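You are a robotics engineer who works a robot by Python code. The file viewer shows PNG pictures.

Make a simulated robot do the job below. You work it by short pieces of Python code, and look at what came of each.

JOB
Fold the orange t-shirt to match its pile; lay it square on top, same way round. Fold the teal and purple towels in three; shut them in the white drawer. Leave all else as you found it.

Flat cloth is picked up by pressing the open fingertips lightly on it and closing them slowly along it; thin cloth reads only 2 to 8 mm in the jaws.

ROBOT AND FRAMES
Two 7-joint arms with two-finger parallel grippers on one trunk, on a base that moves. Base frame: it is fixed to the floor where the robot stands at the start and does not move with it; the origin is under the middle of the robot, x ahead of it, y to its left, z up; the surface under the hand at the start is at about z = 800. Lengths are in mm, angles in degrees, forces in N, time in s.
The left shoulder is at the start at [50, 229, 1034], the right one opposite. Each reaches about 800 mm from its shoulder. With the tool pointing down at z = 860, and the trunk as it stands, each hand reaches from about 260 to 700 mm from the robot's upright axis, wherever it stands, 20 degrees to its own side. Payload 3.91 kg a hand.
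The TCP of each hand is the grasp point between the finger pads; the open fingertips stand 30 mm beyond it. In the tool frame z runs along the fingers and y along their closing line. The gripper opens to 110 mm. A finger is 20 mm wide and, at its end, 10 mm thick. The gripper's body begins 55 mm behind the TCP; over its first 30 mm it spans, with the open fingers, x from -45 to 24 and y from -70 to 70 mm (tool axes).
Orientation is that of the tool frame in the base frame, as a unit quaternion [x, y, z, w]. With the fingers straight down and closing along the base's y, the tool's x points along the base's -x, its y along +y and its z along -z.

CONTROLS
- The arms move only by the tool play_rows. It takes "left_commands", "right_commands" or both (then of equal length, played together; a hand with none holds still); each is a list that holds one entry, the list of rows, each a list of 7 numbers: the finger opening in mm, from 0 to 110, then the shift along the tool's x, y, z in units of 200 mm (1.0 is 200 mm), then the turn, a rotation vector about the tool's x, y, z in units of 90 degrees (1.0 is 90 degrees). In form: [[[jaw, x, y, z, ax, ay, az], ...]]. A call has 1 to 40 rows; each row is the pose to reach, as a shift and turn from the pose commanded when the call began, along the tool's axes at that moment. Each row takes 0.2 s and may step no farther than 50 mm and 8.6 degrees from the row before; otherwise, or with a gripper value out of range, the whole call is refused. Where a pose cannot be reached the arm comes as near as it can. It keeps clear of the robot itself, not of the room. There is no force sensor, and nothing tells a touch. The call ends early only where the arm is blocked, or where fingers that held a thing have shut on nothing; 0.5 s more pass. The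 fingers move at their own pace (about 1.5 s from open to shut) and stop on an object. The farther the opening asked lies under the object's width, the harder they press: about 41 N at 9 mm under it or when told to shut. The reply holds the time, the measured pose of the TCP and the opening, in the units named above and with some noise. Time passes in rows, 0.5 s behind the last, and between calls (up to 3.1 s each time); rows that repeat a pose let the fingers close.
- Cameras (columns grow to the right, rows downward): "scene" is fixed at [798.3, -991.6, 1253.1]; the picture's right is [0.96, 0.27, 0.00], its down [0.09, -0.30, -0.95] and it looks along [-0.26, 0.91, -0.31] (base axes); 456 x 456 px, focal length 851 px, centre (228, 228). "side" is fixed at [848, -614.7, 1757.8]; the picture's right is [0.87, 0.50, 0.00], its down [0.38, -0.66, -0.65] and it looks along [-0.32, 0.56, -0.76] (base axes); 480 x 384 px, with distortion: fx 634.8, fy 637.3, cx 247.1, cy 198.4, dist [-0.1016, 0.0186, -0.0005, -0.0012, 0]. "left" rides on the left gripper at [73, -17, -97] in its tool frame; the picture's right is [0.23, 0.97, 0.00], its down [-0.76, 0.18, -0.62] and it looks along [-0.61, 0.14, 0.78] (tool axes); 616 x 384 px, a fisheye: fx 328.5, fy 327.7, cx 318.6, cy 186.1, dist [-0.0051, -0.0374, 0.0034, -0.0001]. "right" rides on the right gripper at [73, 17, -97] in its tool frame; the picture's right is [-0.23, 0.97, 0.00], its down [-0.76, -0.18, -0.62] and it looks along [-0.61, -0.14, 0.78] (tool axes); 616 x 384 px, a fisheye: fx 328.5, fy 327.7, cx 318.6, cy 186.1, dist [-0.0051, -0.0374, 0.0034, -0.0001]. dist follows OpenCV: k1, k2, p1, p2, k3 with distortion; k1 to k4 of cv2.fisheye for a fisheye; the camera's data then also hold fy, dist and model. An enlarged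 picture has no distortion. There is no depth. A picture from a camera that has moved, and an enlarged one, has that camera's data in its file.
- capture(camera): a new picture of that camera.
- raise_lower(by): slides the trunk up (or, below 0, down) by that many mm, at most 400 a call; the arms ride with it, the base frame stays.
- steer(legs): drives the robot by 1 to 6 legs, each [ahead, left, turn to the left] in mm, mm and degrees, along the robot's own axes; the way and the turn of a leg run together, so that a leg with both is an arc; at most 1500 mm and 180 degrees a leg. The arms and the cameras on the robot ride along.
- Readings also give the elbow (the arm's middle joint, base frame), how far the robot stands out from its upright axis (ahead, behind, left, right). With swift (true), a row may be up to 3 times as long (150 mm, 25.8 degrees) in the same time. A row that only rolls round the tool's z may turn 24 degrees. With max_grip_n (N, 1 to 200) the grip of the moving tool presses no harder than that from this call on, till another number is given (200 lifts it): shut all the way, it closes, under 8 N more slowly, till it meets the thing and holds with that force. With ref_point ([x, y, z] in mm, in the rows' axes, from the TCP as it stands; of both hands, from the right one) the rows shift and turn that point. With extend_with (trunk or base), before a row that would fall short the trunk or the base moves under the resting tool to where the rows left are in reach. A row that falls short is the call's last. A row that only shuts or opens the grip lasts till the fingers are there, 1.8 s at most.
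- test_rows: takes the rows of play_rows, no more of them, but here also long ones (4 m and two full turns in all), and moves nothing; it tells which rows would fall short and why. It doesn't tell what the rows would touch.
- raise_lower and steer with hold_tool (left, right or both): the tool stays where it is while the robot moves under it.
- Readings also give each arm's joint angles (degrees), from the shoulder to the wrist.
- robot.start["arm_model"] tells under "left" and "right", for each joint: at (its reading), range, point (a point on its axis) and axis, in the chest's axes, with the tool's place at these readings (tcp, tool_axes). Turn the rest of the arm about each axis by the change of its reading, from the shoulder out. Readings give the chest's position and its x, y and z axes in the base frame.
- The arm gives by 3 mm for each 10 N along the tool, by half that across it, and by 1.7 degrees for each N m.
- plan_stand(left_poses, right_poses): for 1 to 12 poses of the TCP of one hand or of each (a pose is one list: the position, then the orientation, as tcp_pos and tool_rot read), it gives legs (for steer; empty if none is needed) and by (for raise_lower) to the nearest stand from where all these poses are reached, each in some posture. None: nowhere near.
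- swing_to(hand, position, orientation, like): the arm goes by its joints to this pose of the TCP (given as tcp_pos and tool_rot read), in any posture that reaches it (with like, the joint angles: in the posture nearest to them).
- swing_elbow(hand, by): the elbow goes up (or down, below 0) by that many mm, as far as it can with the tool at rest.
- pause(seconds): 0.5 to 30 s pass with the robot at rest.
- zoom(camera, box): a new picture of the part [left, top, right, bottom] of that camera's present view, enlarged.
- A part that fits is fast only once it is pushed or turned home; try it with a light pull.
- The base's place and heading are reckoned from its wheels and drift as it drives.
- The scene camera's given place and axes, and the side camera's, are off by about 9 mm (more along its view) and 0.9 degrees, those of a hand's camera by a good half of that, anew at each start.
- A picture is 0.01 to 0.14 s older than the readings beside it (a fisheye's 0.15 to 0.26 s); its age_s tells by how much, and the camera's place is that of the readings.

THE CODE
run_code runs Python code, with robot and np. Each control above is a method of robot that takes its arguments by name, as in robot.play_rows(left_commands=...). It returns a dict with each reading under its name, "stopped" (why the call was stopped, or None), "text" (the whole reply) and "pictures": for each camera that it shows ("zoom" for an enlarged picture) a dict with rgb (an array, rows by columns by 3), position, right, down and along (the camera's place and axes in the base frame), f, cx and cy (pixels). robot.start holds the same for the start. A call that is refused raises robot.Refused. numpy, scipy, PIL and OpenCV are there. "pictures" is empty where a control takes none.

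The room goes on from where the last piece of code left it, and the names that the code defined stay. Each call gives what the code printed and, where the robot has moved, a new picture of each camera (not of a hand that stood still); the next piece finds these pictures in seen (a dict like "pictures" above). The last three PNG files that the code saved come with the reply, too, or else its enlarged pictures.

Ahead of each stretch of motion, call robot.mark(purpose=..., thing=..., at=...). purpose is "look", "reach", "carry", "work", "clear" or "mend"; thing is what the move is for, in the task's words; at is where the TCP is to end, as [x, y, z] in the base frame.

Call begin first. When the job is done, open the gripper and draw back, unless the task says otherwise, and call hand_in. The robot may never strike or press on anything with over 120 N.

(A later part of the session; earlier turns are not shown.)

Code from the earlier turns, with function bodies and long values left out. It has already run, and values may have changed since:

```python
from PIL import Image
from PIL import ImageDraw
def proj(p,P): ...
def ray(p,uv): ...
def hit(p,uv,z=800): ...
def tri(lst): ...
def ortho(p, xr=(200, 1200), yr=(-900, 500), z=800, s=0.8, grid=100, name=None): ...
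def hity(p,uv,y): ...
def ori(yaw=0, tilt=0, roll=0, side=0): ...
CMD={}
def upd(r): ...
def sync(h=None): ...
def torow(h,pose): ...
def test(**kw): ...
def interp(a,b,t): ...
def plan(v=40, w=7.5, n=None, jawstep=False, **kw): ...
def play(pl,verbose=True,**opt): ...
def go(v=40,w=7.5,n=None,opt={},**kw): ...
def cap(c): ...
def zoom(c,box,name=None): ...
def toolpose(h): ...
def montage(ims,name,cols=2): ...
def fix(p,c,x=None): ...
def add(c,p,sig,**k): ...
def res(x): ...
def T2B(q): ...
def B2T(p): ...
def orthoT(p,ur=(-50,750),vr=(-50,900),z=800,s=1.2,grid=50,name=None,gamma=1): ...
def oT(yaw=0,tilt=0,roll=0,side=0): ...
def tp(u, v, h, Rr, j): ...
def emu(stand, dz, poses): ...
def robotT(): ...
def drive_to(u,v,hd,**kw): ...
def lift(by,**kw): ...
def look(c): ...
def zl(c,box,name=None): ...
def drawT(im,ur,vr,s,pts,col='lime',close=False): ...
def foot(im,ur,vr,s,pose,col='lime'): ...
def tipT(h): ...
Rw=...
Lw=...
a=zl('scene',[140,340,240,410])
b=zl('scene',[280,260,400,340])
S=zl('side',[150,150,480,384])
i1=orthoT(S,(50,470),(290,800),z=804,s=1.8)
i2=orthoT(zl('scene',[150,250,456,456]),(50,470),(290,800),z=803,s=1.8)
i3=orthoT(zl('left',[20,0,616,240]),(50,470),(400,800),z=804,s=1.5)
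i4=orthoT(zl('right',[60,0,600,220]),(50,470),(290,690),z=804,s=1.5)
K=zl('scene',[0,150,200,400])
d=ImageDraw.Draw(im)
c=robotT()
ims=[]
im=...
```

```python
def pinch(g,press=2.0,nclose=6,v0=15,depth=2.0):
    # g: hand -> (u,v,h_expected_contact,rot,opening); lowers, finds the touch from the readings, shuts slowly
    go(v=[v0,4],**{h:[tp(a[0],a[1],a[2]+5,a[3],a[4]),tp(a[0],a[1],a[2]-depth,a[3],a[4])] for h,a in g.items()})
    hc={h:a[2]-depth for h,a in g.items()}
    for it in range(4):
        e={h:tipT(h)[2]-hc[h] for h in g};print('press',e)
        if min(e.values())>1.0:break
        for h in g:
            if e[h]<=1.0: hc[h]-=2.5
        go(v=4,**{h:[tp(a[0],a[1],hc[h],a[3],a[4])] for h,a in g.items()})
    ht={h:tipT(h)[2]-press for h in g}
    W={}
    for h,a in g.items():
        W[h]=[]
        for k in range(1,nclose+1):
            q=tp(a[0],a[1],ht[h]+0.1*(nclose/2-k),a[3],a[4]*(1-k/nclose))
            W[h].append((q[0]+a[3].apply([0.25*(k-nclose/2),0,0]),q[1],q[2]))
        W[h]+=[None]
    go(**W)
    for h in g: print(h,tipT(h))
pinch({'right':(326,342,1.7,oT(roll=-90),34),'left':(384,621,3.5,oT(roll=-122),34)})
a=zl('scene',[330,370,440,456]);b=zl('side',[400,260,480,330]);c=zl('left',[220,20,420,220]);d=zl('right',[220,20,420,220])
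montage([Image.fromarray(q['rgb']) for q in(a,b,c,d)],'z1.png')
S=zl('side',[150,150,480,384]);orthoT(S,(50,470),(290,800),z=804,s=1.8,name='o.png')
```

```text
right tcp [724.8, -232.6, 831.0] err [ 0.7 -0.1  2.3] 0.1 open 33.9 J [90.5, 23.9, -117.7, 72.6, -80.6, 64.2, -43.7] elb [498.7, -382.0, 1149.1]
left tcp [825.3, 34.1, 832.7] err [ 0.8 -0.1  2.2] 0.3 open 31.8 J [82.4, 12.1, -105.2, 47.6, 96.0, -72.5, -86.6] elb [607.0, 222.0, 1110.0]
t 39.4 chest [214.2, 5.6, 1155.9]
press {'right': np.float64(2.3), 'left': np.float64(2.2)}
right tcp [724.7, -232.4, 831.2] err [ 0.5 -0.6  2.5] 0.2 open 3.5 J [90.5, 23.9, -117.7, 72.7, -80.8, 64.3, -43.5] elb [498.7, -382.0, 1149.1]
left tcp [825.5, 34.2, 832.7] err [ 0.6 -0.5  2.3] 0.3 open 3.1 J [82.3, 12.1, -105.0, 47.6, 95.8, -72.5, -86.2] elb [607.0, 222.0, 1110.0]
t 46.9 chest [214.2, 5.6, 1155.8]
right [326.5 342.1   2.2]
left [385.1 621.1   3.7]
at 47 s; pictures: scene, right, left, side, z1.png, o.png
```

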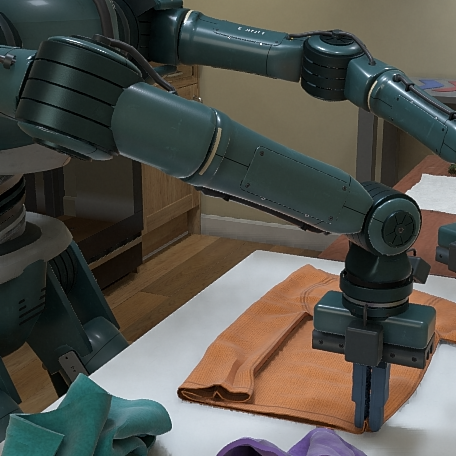

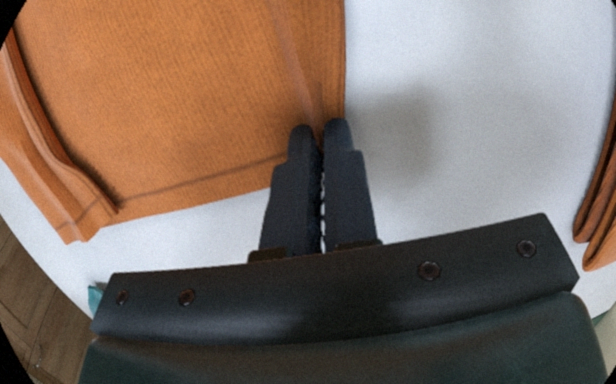

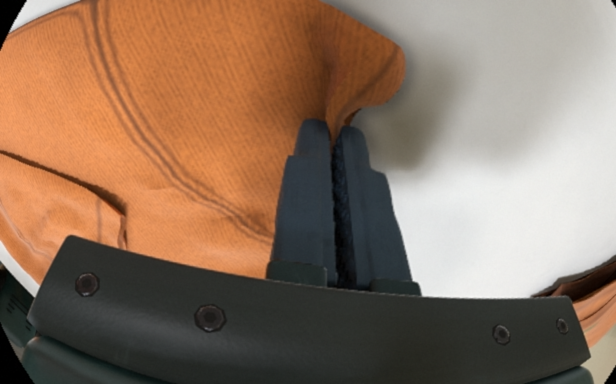

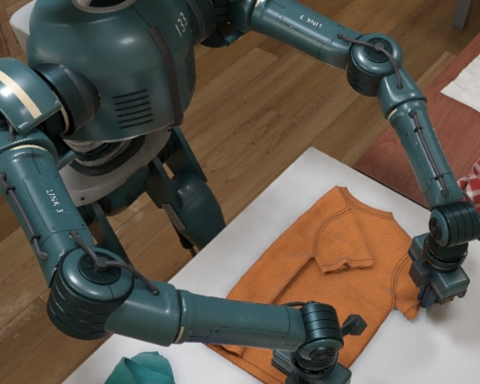

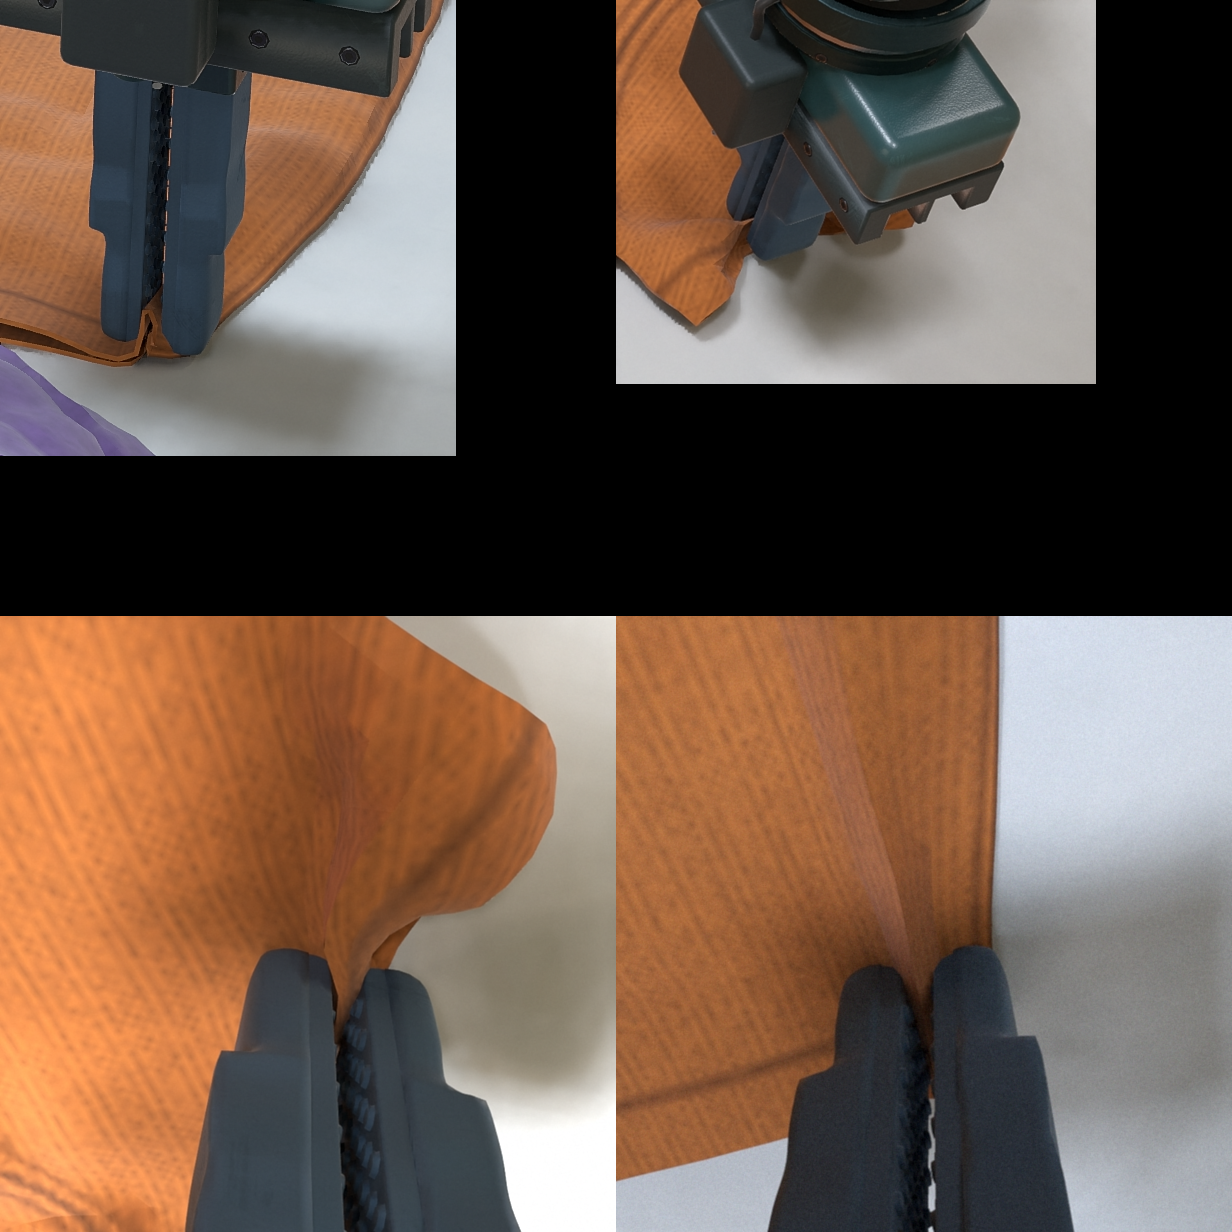

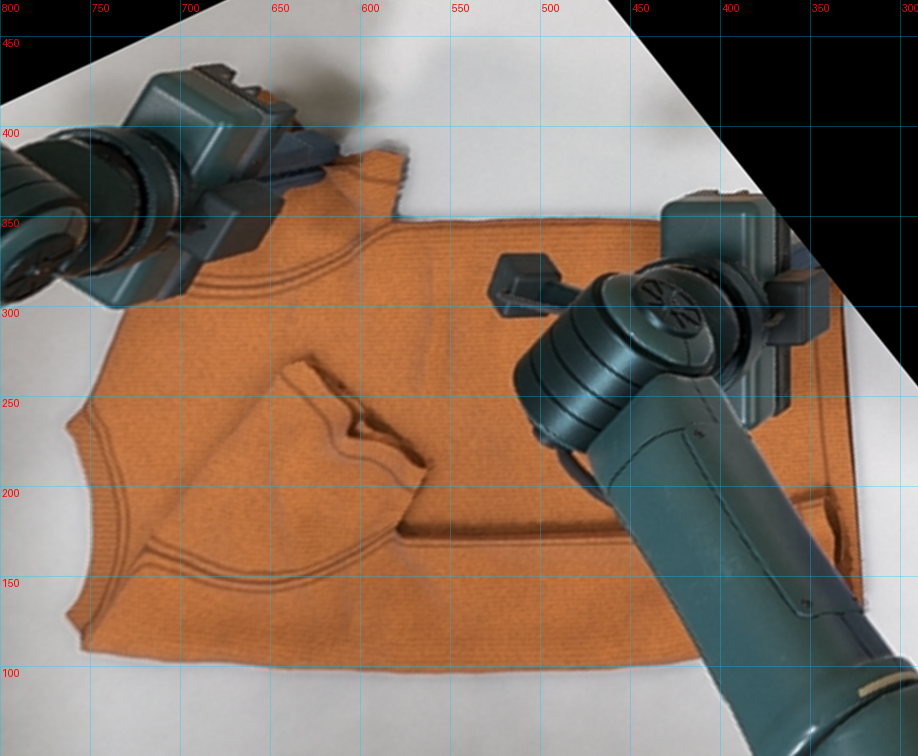

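```python
robot.mark(purpose='work',thing='orange t-shirt: fold the far side in',at=list(tp(234,342,15,oT(roll=-90,tilt=30),0)[0]))
N=13;Rw=[];Lw=[]
for k in range(1,N+1):
    s_=k/N;s_=0.6*s_+0.4*(0.5-0.5*np.cos(np.pi*s_));th=np.pi*s_
    Rw.append(tp(280+46*np.cos(th),342,3+13*s_+34*np.sin(th),oT(roll=-90,tilt=33*s_),0))
    Lw.append(tp(276.5+107.5*np.cos(th),621,5+17*s_+86*np.sin(th),oT(yaw=-32+62*s_,roll=-90,tilt=32*s_,side=12*np.sin(th)),0))
print(test(right=Rw,left=Lw))
go(v=48,w=8.4,right=Rw,left=Lw)
S=zl('side',[150,150,480,384],'z1.png');orthoT(S,(50,400),(290,800),z=806,s=1.8,name='o.png');zoom('scene',[160,240,400,450],'z2.png')
```

```text
every row is in reach
right tcp [617.8, -215.1, 841.1] err [0.8 0.7 0.9] 0.1 open 3.5 J [92.8, 39.1, -126.3, 122.9, -145.5, 64.4, 15.8] elb [448.0, -448.0, 1155.0]
left tcp [597.2, 61.4, 846.5] err [ 0.  -0.2  0.1] 0.3 open 3.1 J [89.7, 21.3, -121.4, 124.4, 50.0, -89.3, 52.2] elb [607.1, 274.1, 1142.0]
t 50.0 chest [214.9, 5.8, 1154.4]
at 50 s; pictures: scene, right, left, side, z1.png, o.png, z2.png
```

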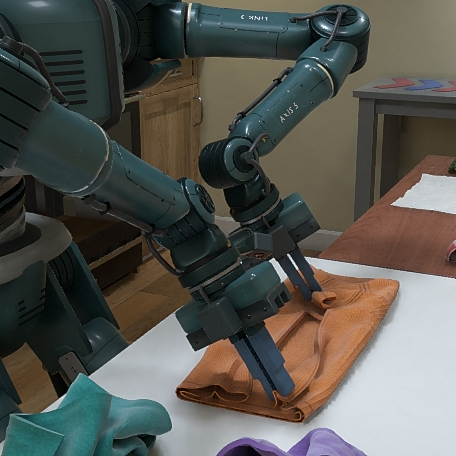

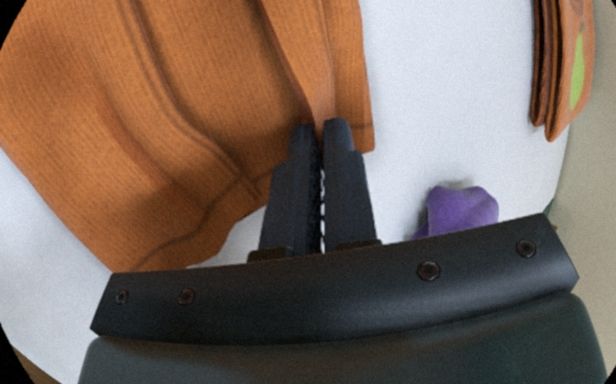

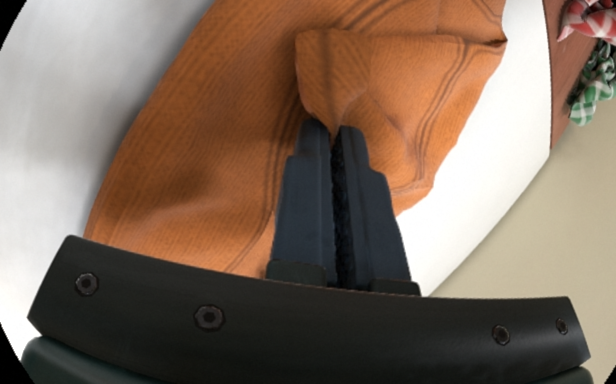

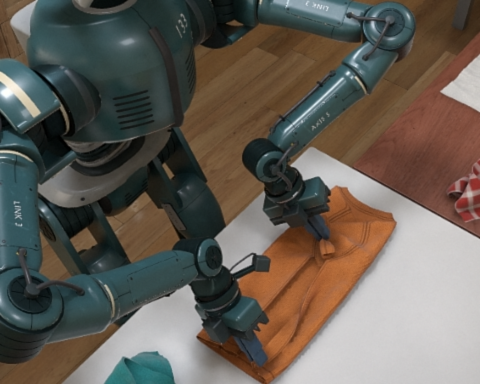

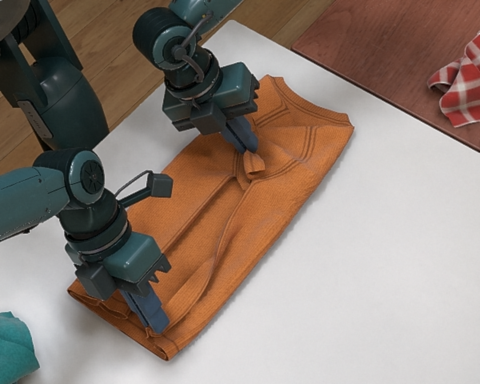

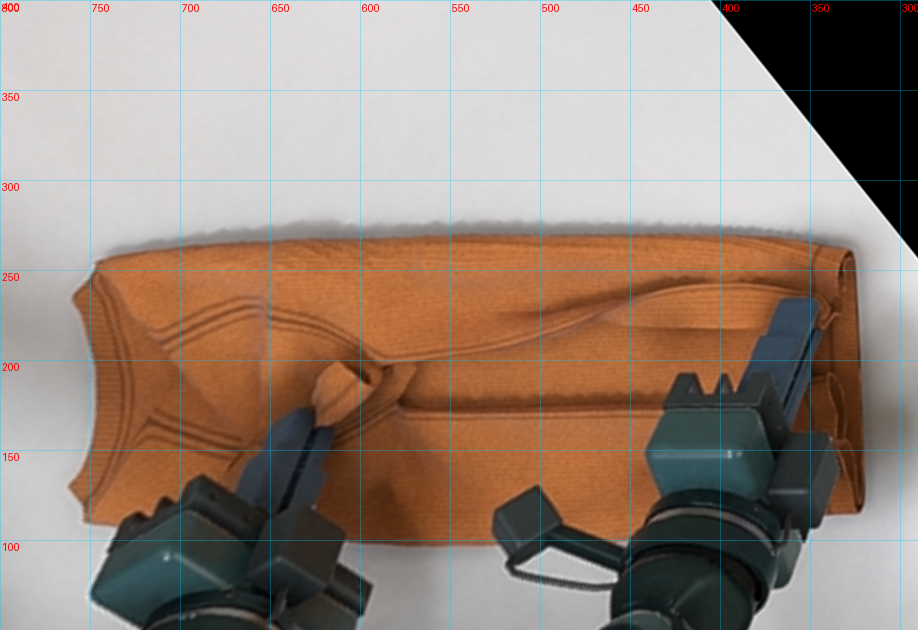

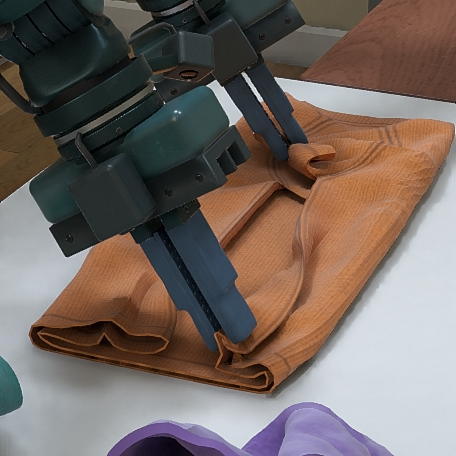

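```python
robot.mark(purpose='clear',thing='orange t-shirt, far side',at=list(tp(190,342,70,oT(roll=-90),24)[0]))
Rw=[tp(234,342,19,oT(roll=-90,tilt=8),24),tp(228,343,18,oT(roll=-90,tilt=-15),24),tp(192,343,18,oT(roll=-90,tilt=-15),24),tp(180,343,70,oT(roll=-70),40),None]
Lw=[tp(169,621,25,oT(yaw=30,roll=-90,tilt=8),24),tp(164,618,25,oT(yaw=30,roll=-90,tilt=-12),24),tp(118,592,24,oT(yaw=30,roll=-90,tilt=-12),24),tp(112,570,75,oT(roll=-45),40),None]
print(test(right=Rw[:4],left=Lw[:4]))
go(v=[10,10,10,22,20],w=8,right=Rw,left=Lw,n=[None,None,None,None,1])
S=zl('side',[190,170,430,384],'z1.png');zoom('scene',[160,240,400,450],'z2.png')
```

```text
every row is in reach
right tcp [580.0, -208.6, 899.9] err [0.  0.4 0.9] 0.3 open 39.9 J [104.7, 39.5, -120.0, 116.1, -88.7, 66.8, -37.0] elb [440.9, -448.1, 1207.9]
left tcp [548.3, 26.1, 904.1] err [0.5 0.3 0.1] 0.2 open 39.9 J [96.0, 28.7, -108.3, 123.9, 85.6, -74.2, 50.2] elb [597.9, 311.0, 1177.0]
t 54.0 chest [215.0, 5.9, 1153.9]
at 54 s; pictures: scene, right, left, side, z1.png, z2.png
```

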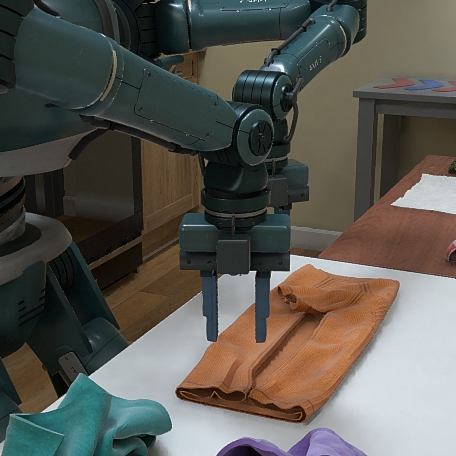

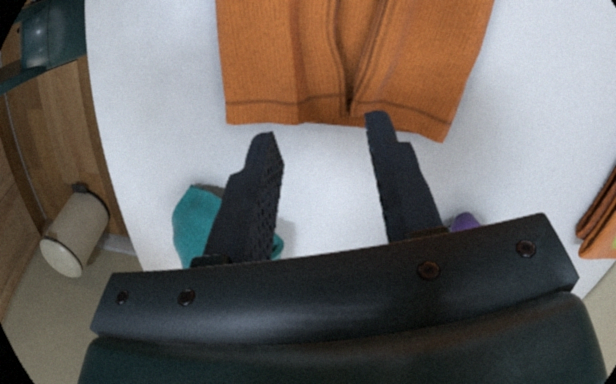

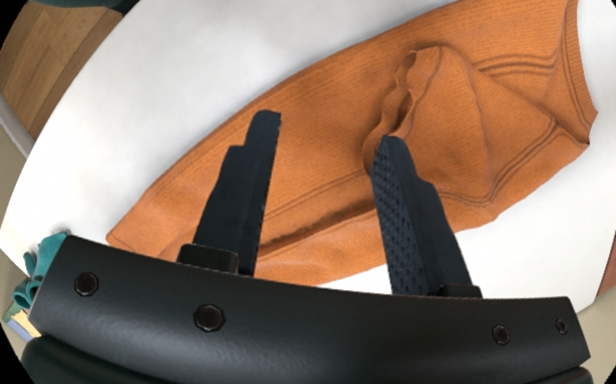

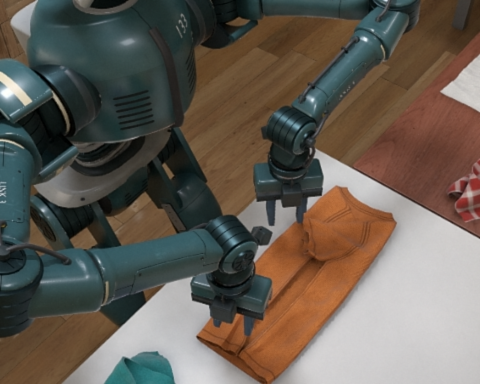

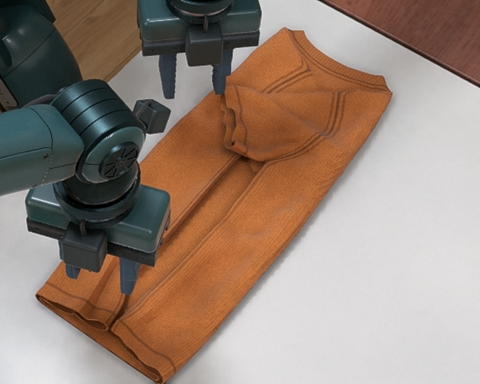

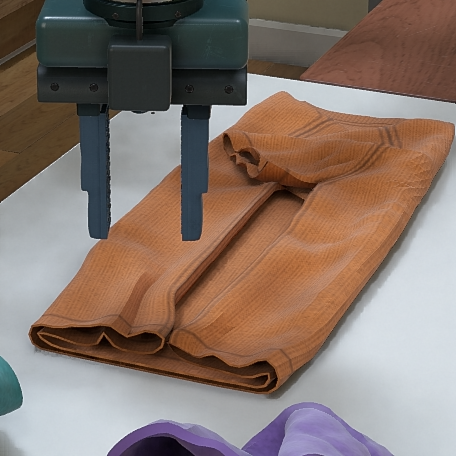

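```python
i1=orthoT(zl('right',[150,0,520,200]),(80,300),(290,450),z=808,s=3,grid=20)
i2=orthoT(zl('left',[300,0,616,240]),(80,300),(560,800),z=806,s=3,grid=20)
montage([i2,i1],'o.png')
S=zl('side',[190,170,430,384]);orthoT(S,(50,320),(290,800),z=806,s=2.2,name='o2.png')
def halfpath(un,uf,v0,v1,N=18,lean=28,H=None,h0=8,h1=34):
    Rw=[];Lw=[];L=(v1-v0)/2;H=H or 0.80*L
    for k in range(1,N+1):
        s_=k/N;s_=0.7*s_+0.3*(0.5-0.5*np.cos(np.pi*s_));th=np.pi*s_
        vv=(v0+v1)/2-L*np.cos(th);hh=h0+(h1-h0)*s_+H*np.sin(th);sd=-lean*s_**1.5
        Rw.append(tp(un[0]+(un[1]-un[0])*s_,vv,hh,oT(tilt=8,side=sd),0));Lw.append(tp(uf[0]+(uf[1]-uf[0])*s_,vv,hh,oT(tilt=-8,side=sd,roll=180),0))
    return Rw,Lw
Rw,Lw=halfpath((135,128),(243,238),357,663)
R0=[tp(135,357,50,oT(tilt=8),50),tp(135,357,7,oT(tilt=8),50)];L0=[tp(243,357,50,oT(tilt=-8,roll=180),50),tp(243,357,7,oT(tilt=-8,roll=180),50)]
print(test(right=R0+Rw,left=L0+Lw))
```

```text
right hand would fall short: row 17, 18, 19, 20 (row 17: joint 2 at its end (1 is at the shoulder); short by 23.0 mm and 2.0 degrees; no clear posture reaches the last pose from here; it does with the base 71.0 mm ahead and 71.0 to the left and the trunk moved by -150.0; with extend_with the robot looks for a place from which the rows are in reach)
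at 54 s; pictures: scene, side, o.png, o2.png
```

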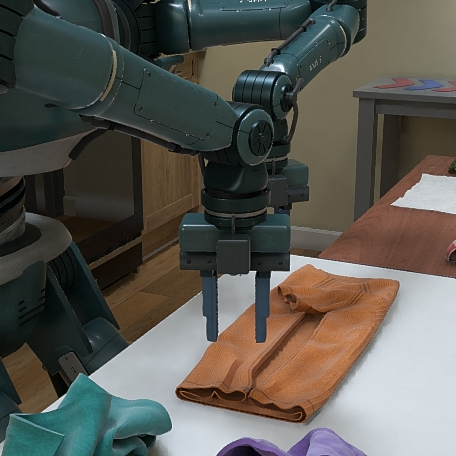

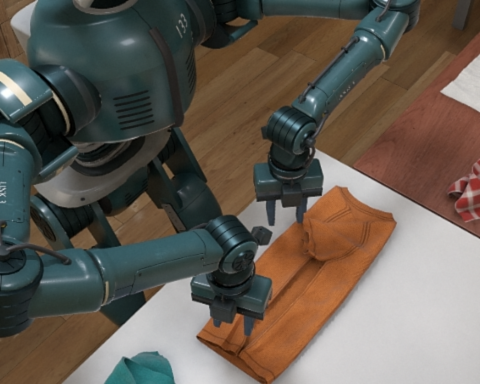

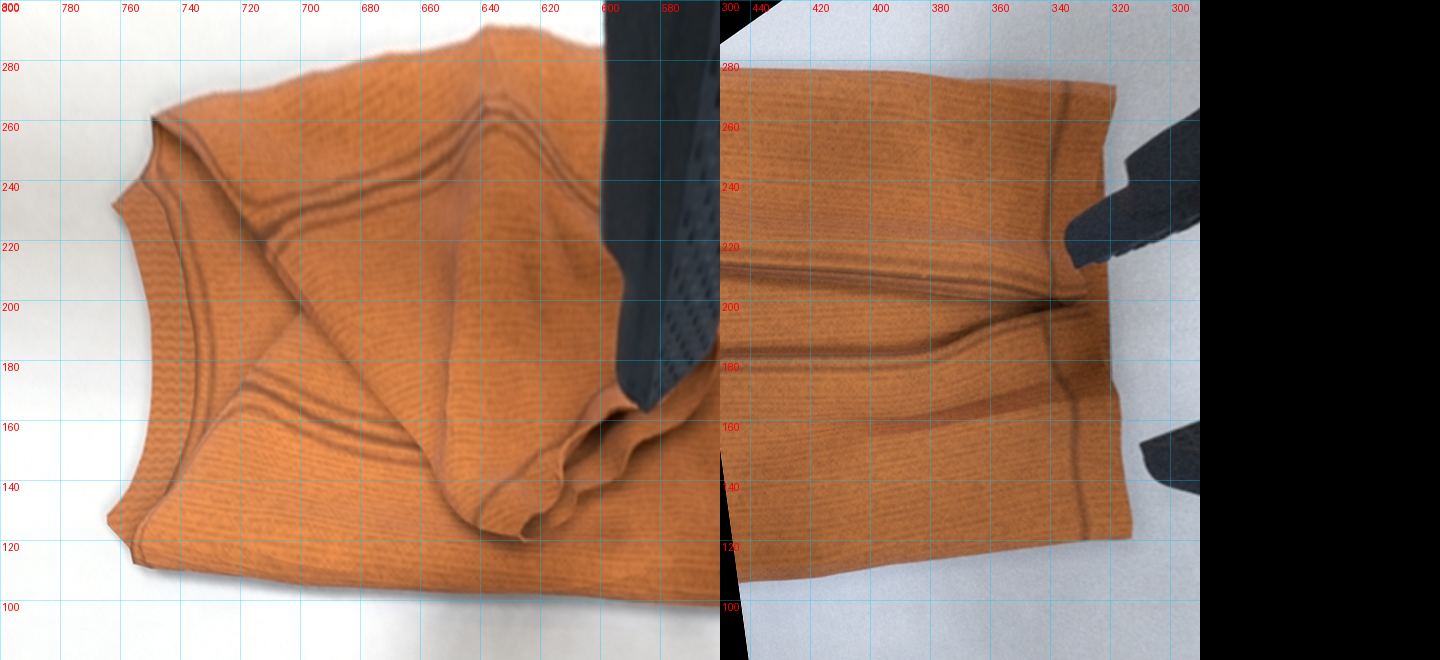

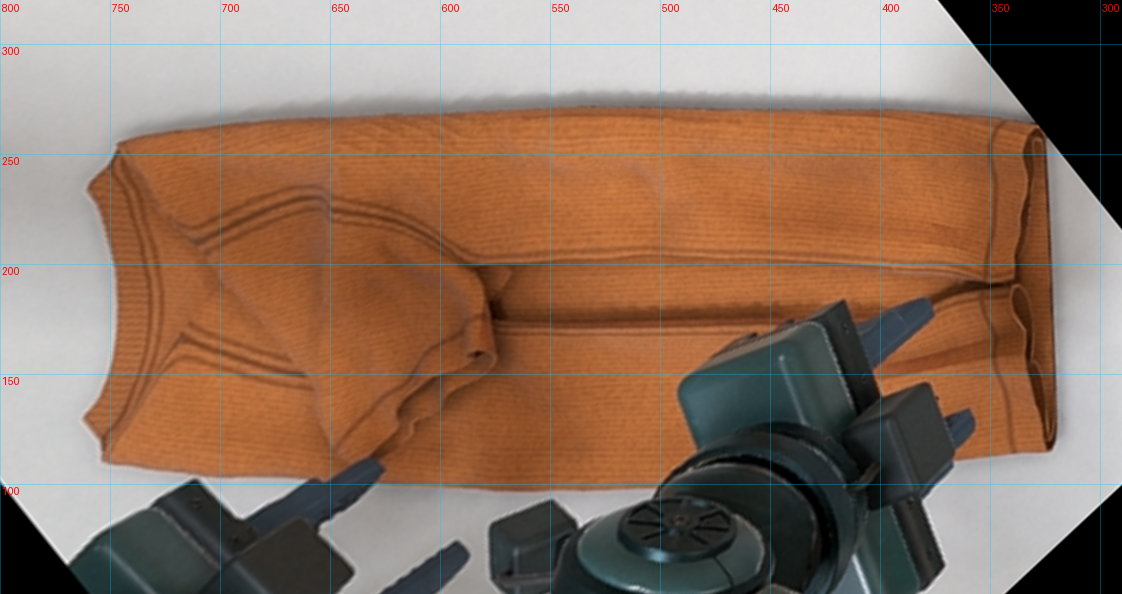

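```python
for st,lean in[((-212,499,0),12),((-212,550,0),28),((-200,560,0),28),((-212,580,0),28),((-200,540,0),20)]:
    Rw,Lw=halfpath((138,130),(245,238),355,663,lean=lean)
    print(st,lean,test(right=emu(st,0,R0+Rw),left=emu(st,0,L0+Lw))[:330])
```

```text
(-212, 499, 0) 12 every row is in reach
(-212, 550, 0) 28 left hand would fall short: row 1, 2, 3, 4, 5 (row 1: joint 2 at its end (1 is at the shoulder); short by 24.0 mm and 10.0 degrees; another posture of the arm reaches the last pose; with extend_with the robot looks for a place from which the rows are in reach)
right hand would fall short: row 20 (row 20: joint 2, 6 at its end (1
(-200, 560, 0) 28 left hand would fall short: row 1, 2, 3, 4, 5 (row 1: joint 2 at its end (1 is at the shoulder); short by 26.0 mm and 11.0 degrees; another posture of the arm reaches the last pose; with extend_with the robot looks for a place from which the rows are in reach)
(-212, 580, 0) 28 left hand would fall short: row 1, 2, 3, 4, 5, 6 (row 1: joint 2 at its end (1 is at the shoulder); short by 48.0 mm and 20.0 degrees; another posture of the arm reaches the last pose; with extend_with the robot looks for a place from which the rows are in reach)
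(-200, 540, 0) 20 left hand would fall short: row 1, 2, 3, 4 (row 1: joint 2 at its end (1 is at the shoulder); short by 11.0 mm and 5.0 degrees; another posture of the arm reaches the last pose; with extend_with the robot looks for a place from which the rows are in reach)
at 54 s; pictures: scene, side
```

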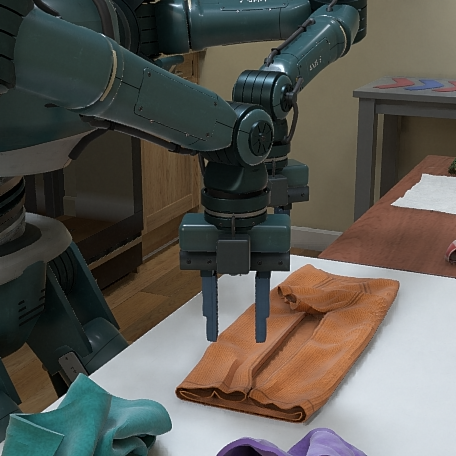

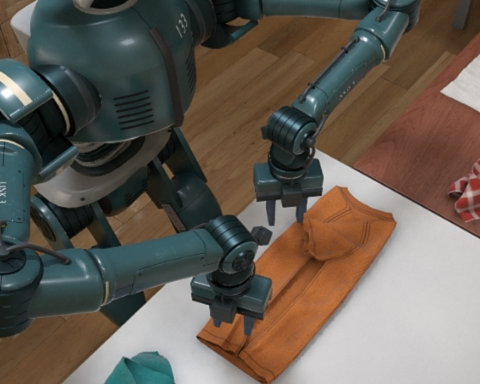

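```python
robot.mark(purpose='reach',thing='orange t-shirt, hem',at=list(tp(143,352,7,oT(tilt=8),50)[0]))
Ra=[tp(148,350,60,oT(tilt=6,roll=-8),50),tp(143,352,40,oT(tilt=8),50),None]
La=[tp(235,490,75,oT(tilt=-5,roll=-150),50),tp(243,357,42,oT(tilt=-8,roll=180),50),None]
pl=plan(v=[30,30,30],w=8.3,right=Ra,left=La,n=[None,None,2]);print(len(pl['left']),test(**pl))
play(pl)
ims=[]
for h,ur,vr in(('right',(90,290),(290,450)),('left',(90,290),(290,450))):
    p=zl(h,[150,0,500,240]);im=orthoT(p,ur,vr,z=811,s=3.4,grid=20);foot(im,ur,vr,3.4,CMD[h]);ims.append(im)
montage(ims,'o.png')
```

```text
20 every row is in reach
right tcp [541.4, -194.3, 868.9] err [ 0.7 -0.5  0.2] 0.3 open 48.6 J [103.1, 38.5, -125.9, 127.5, -107.8, 61.9, -87.7] elb [446.1, -445.1, 1200.9]
left tcp [648.4, -205.4, 871.2] err [-0.1  0.2  0.5] 0.1 open 49.0 J [81.9, -18.2, -98.9, 43.9, 96.5, -83.7, -118.1] elb [563.9, 65.0, 1111.1]
t 58.1 chest [214.9, 5.8, 1155.1]
at 58 s; pictures: scene, right, left, side, o.png
```

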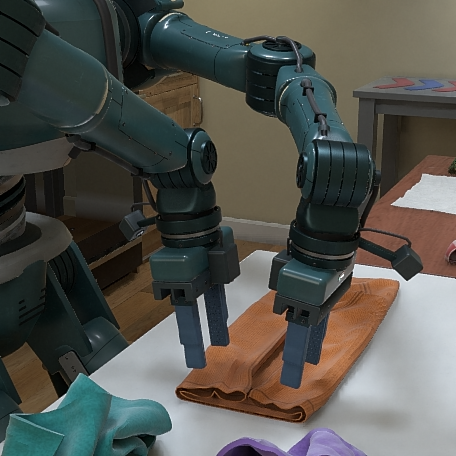

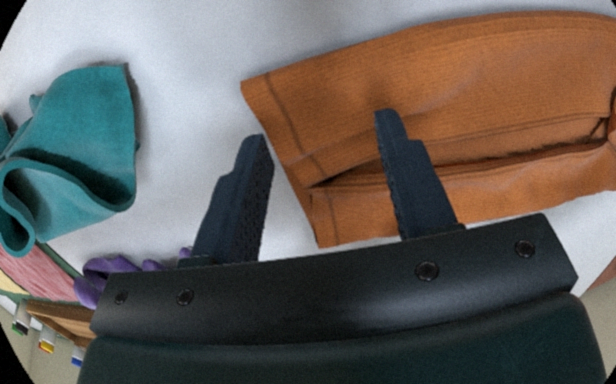

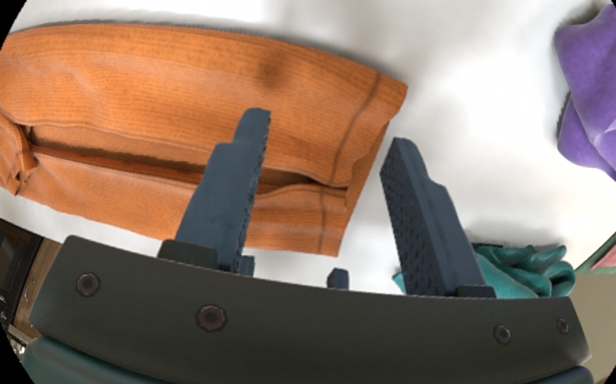

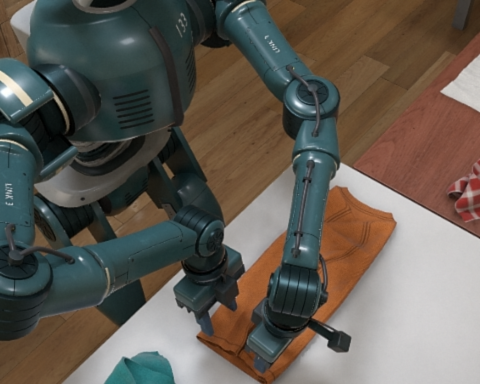

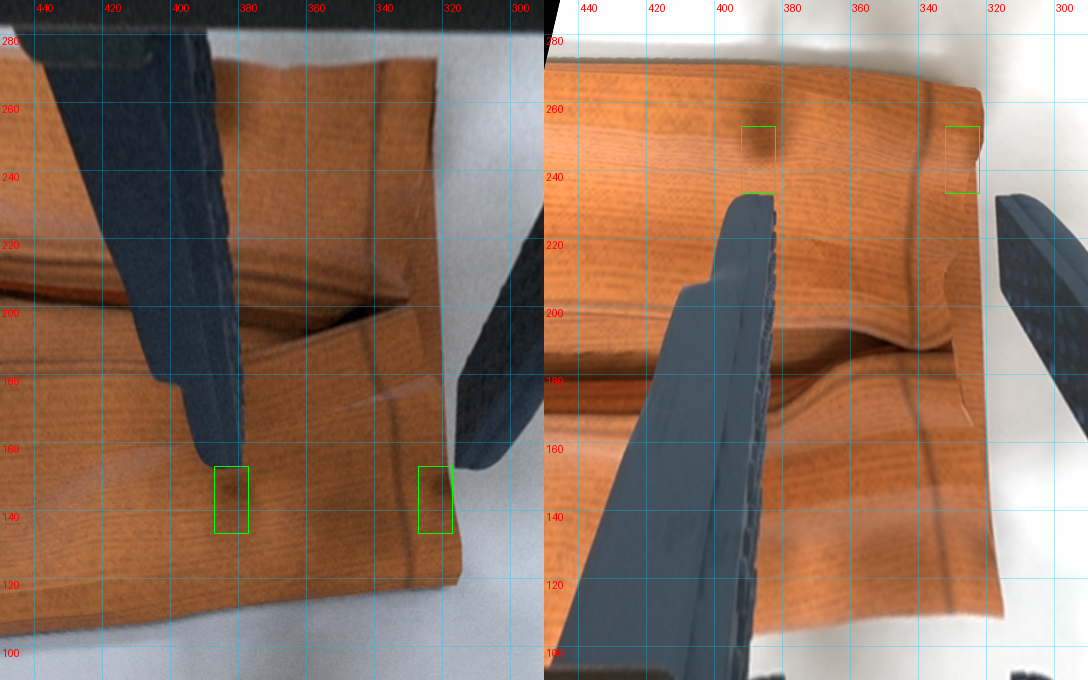

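```python
pinch({'right':(141,350,5,oT(tilt=8),50),'left':(244,356,7,oT(tilt=-8,roll=180),50)},nclose=4)
a=zl('scene',[165,350,325,440]);b=zl('side',[180,300,300,384]);c=zl('left',[220,20,420,220]);d=zl('right',[220,20,420,220])
montage([Image.fromarray(q['rgb']) for q in(a,b,c,d)],'z1.png')
S=zl('side',[190,170,430,384]);orthoT(S,(50,320),(290,800),z=804,s=2.2,name='o2.png')
```

```text
right tcp [538.7, -194.9, 833.9] err [0.3 0.5 2.2] 0.3 open 48.6 J [95.6, 38.5, -125.2, 125.1, -114.6, 62.0, -86.5] elb [450.0, -446.0, 1168.1]
left tcp [649.6, -206.6, 836.1] err [0.2 0.1 2.4] 0.3 open 49.0 J [78.5, -20.5, -102.5, 38.5, 97.0, -80.2, -121.0] elb [553.9, 55.9, 1094.9]
t 59.4 chest [214.4, 6.0, 1155.3]
press {'right': np.float64(2.2), 'left': np.float64(2.4000000000000004)}
right tcp [538.7, -195.1, 834.4] err [0.8 0.3 2.8] 0.2 open 7.7 J [95.6, 38.7, -125.1, 125.3, -114.9, 62.0, -86.5] elb [449.0, -447.0, 1167.9]
left tcp [649.9, -207.1, 836.3] err [ 0.1 -0.3  2.5] 0.3 open 5.6 J [78.5, -20.6, -102.3, 38.3, 96.8, -80.3, -121.3] elb [553.9, 55.0, 1093.9]
t 66.4 chest [214.4, 5.9, 1155.1]
right [141.3 350.5   5.7]
left [244.6 355.5   7.6]
at 68 s; pictures: scene, right, left, side, z1.png, o2.png
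```

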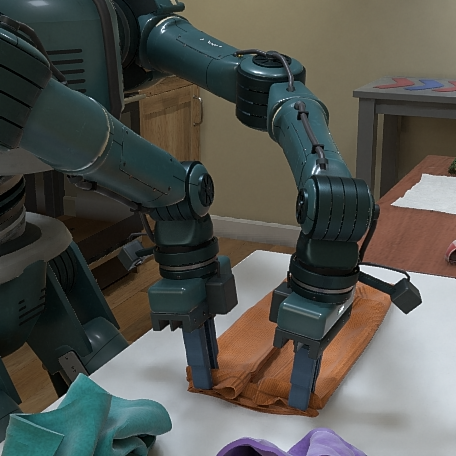

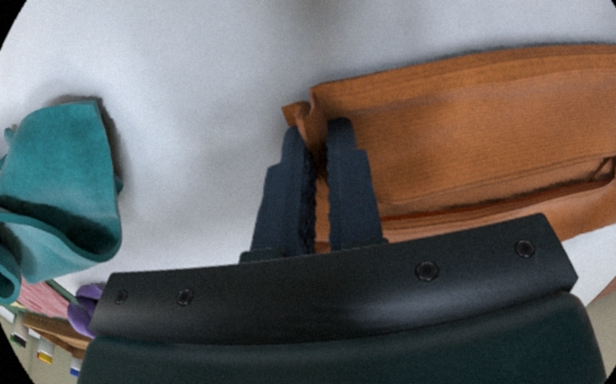

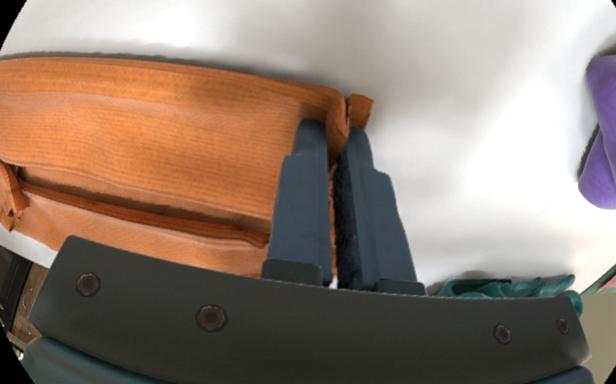

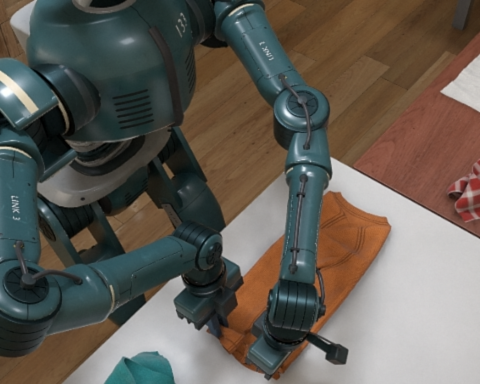

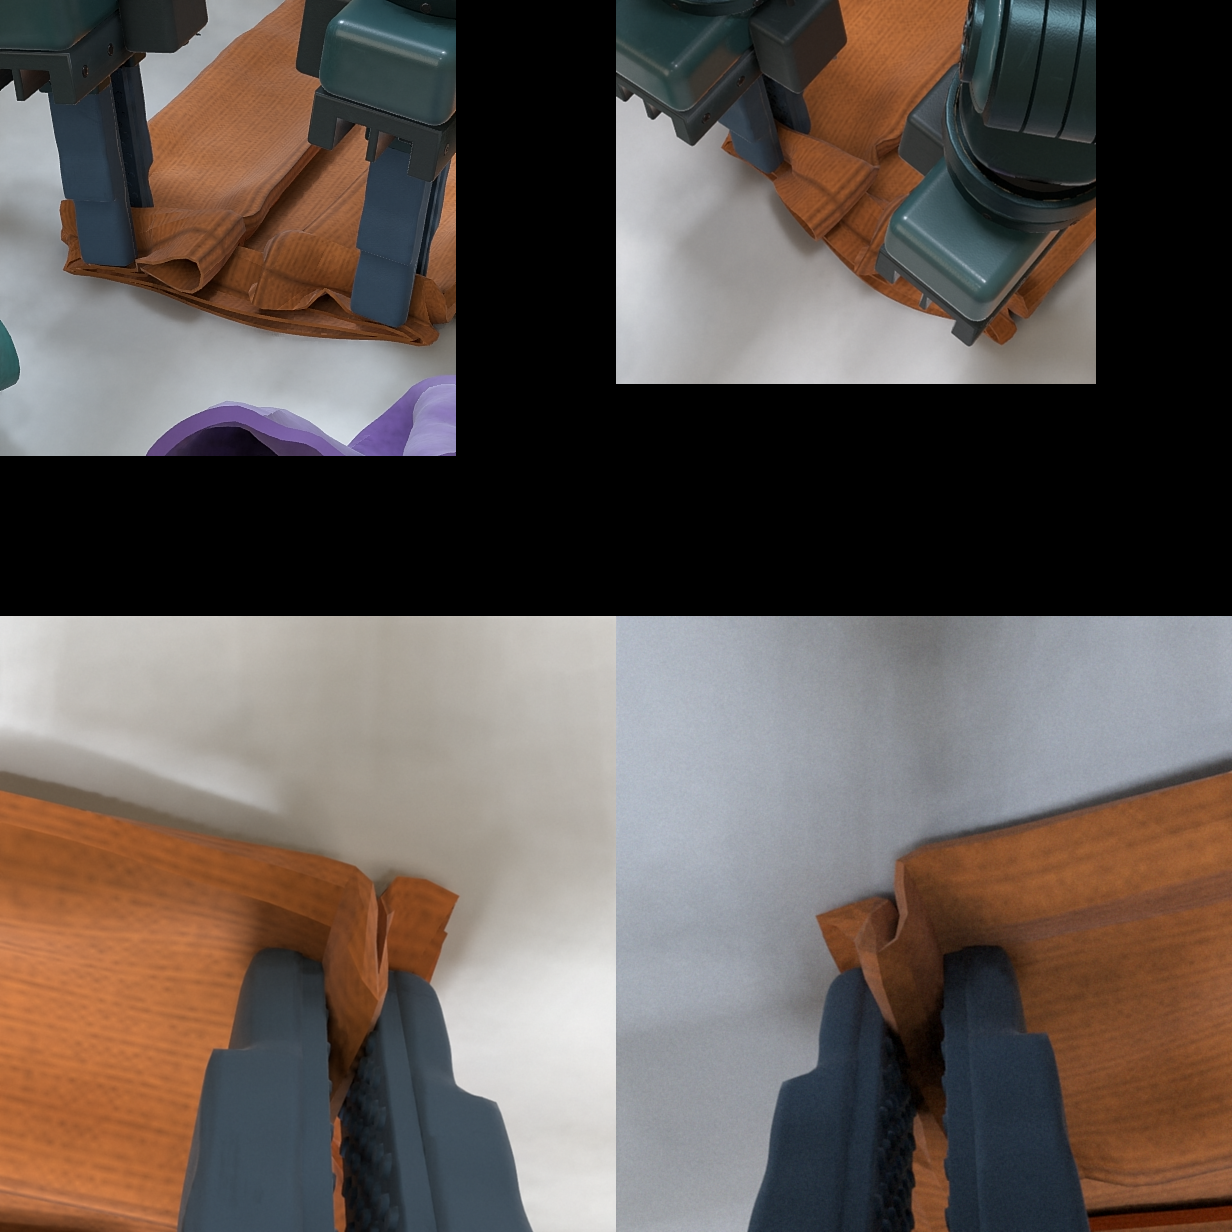

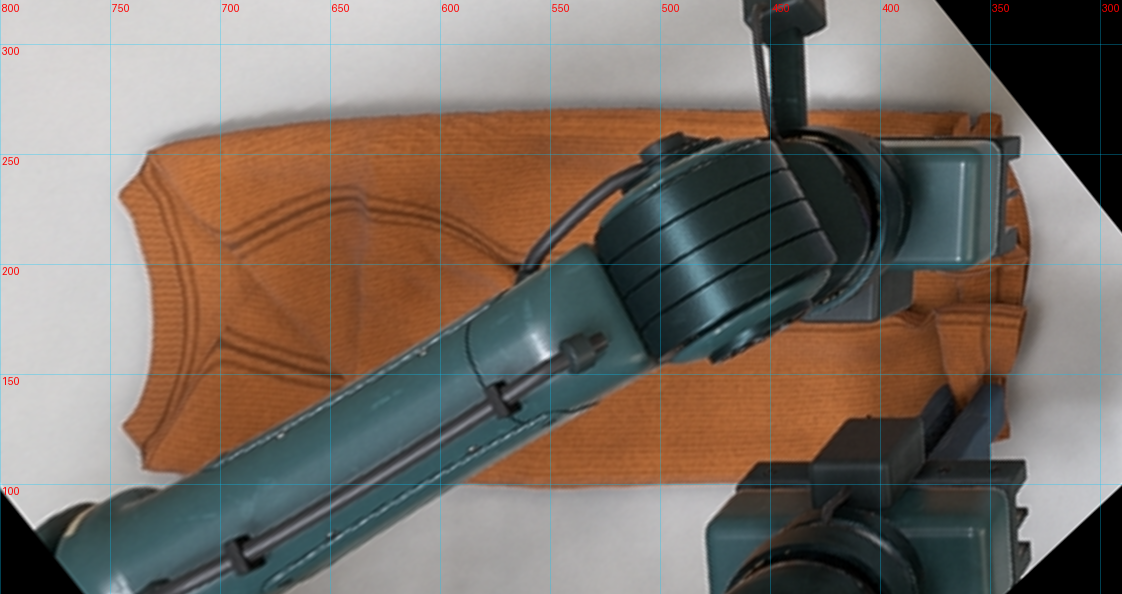

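```python
robot.mark(purpose='work',thing='orange t-shirt: fold it in half',at=list(tp(132,662,34,oT(tilt=8,side=-10),0)[0]))
Rw,_=halfpath((141,132),(244,235),350,662,lean=10,h0=8,h1=34,N=20);_,Lw=halfpath((141,132),(244,235),356,667,lean=10,h0=10,h1=36,N=20)
t_=test(right=Rw,left=Lw);print(t_)
if t_.startswith('every'):
    go(v=48,w=8.4,right=Rw,left=Lw)
    S=zl('side',[190,150,430,384],'z1.png');orthoT(S,(50,320),(450,800),z=812,s=2.2,name='o.png');zoom('scene',[200,220,420,400],'z2.png')
```

```text
every row is in reach
right tcp [579.5, 118.7, 862.2] err [ 1.  -0.6 -0.1] 0.1 open 7.3 J [85.4, -23.4, -106.8, 71.9, -96.3, 85.2, -82.3] elb [523.0, -132.9, 1128.1]
left tcp [689.7, 107.3, 864.6] err [0.5 0.2 0.3] 0.3 open 5.2 J [82.2, 43.4, -98.5, 94.7, 96.2, -73.8, -129.7] elb [564.8, 382.8, 1121.0]
t 73.1 chest [215.1, 5.8, 1156.1]
at 73 s; pictures: scene, right, left, side, z1.png, o.png, z2.png
```

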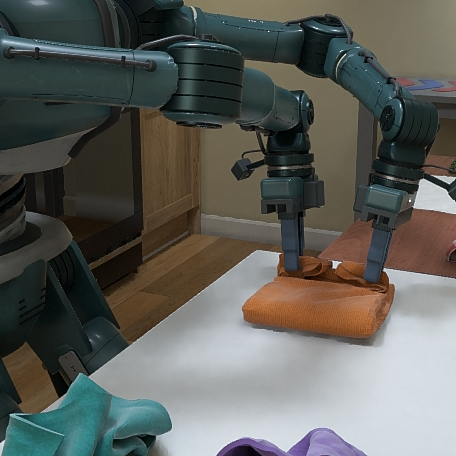

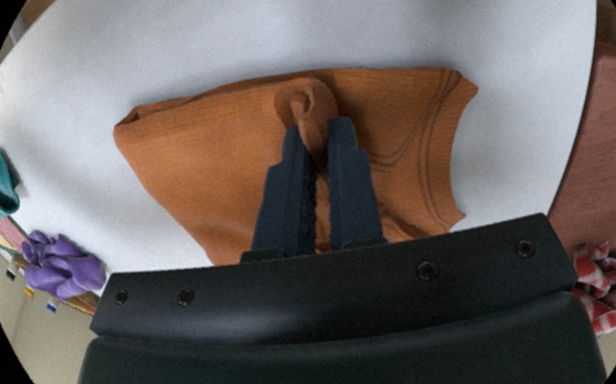

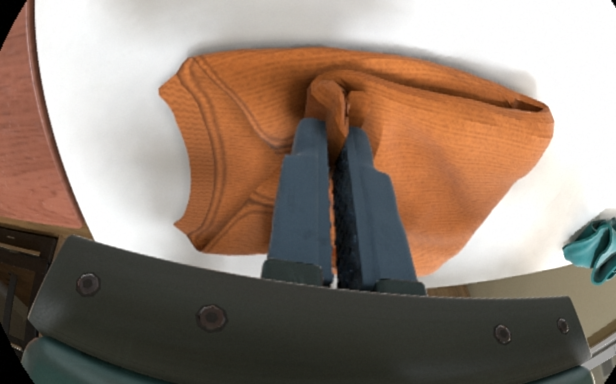

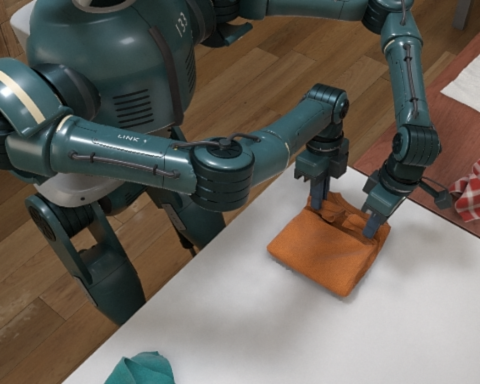

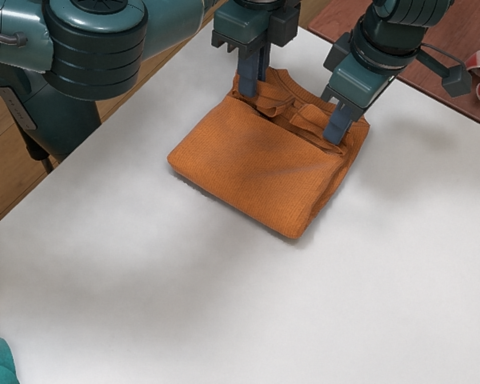

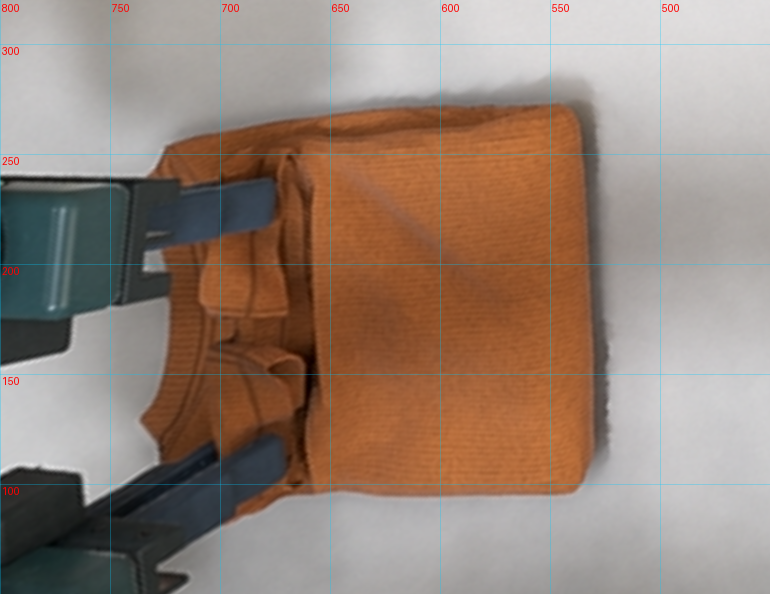

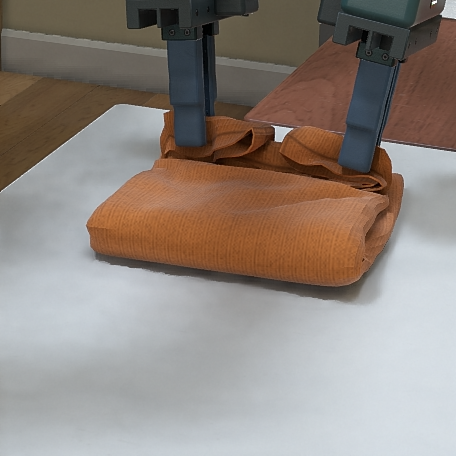

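```python
robot.mark(purpose='clear',thing='orange t-shirt, hem',at=list(tp(132,720,80,oT(tilt=8),30)[0]))
Rw=[tp(132,662,35,oT(tilt=8,side=4),28),tp(132,670,34,oT(tilt=8,side=16),28),tp(132,722,26,oT(tilt=8,side=16),28),tp(132,724,70,oT(tilt=8,side=16),34),tp(150,620,95,oT(tilt=0,side=5),60),None]
Lw=[tp(235,667,37,oT(tilt=-8,side=4,roll=180),28),tp(235,675,36,oT(tilt=-8,side=16,roll=180),28),tp(235,727,28,oT(tilt=-8,side=16,roll=180),28),tp(240,735,75,oT(tilt=-8,side=14,roll=180),34),tp(260,790,170,oT(tilt=0,side=0,roll=-130),60),None]
pl=plan(v=[10,10,10,22,35,20],w=8,right=Rw,left=Lw,n=[None]*5+[1]);t_=test(**pl);print(t_)
if t_.startswith('every'):
    play(pl)
    S=zl('side',[230,150,430,320],'z1.png');zoom('scene',[220,220,420,380],'z2.png')
```

```text
every row is in reach
right tcp [592.3, 66.2, 924.2] err [-0.4 -0.5  0.3] 0.2 open 59.8 J [89.3, -2.3, -96.9, 90.6, -91.1, 78.1, -86.8] elb [539.0, -245.0, 1149.1]
left tcp [728.3, 220.7, 999.0] err [0.3 0.4 0. ] 0.2 open 60.5 J [101.1, 56.3, -98.8, 98.3, 96.1, -89.6, -88.3] elb [521.9, 439.0, 1189.2]
t 77.6 chest [214.8, 5.8, 1155.4]
at 78 s; pictures: scene, right, left, side, z1.png, z2.png
```

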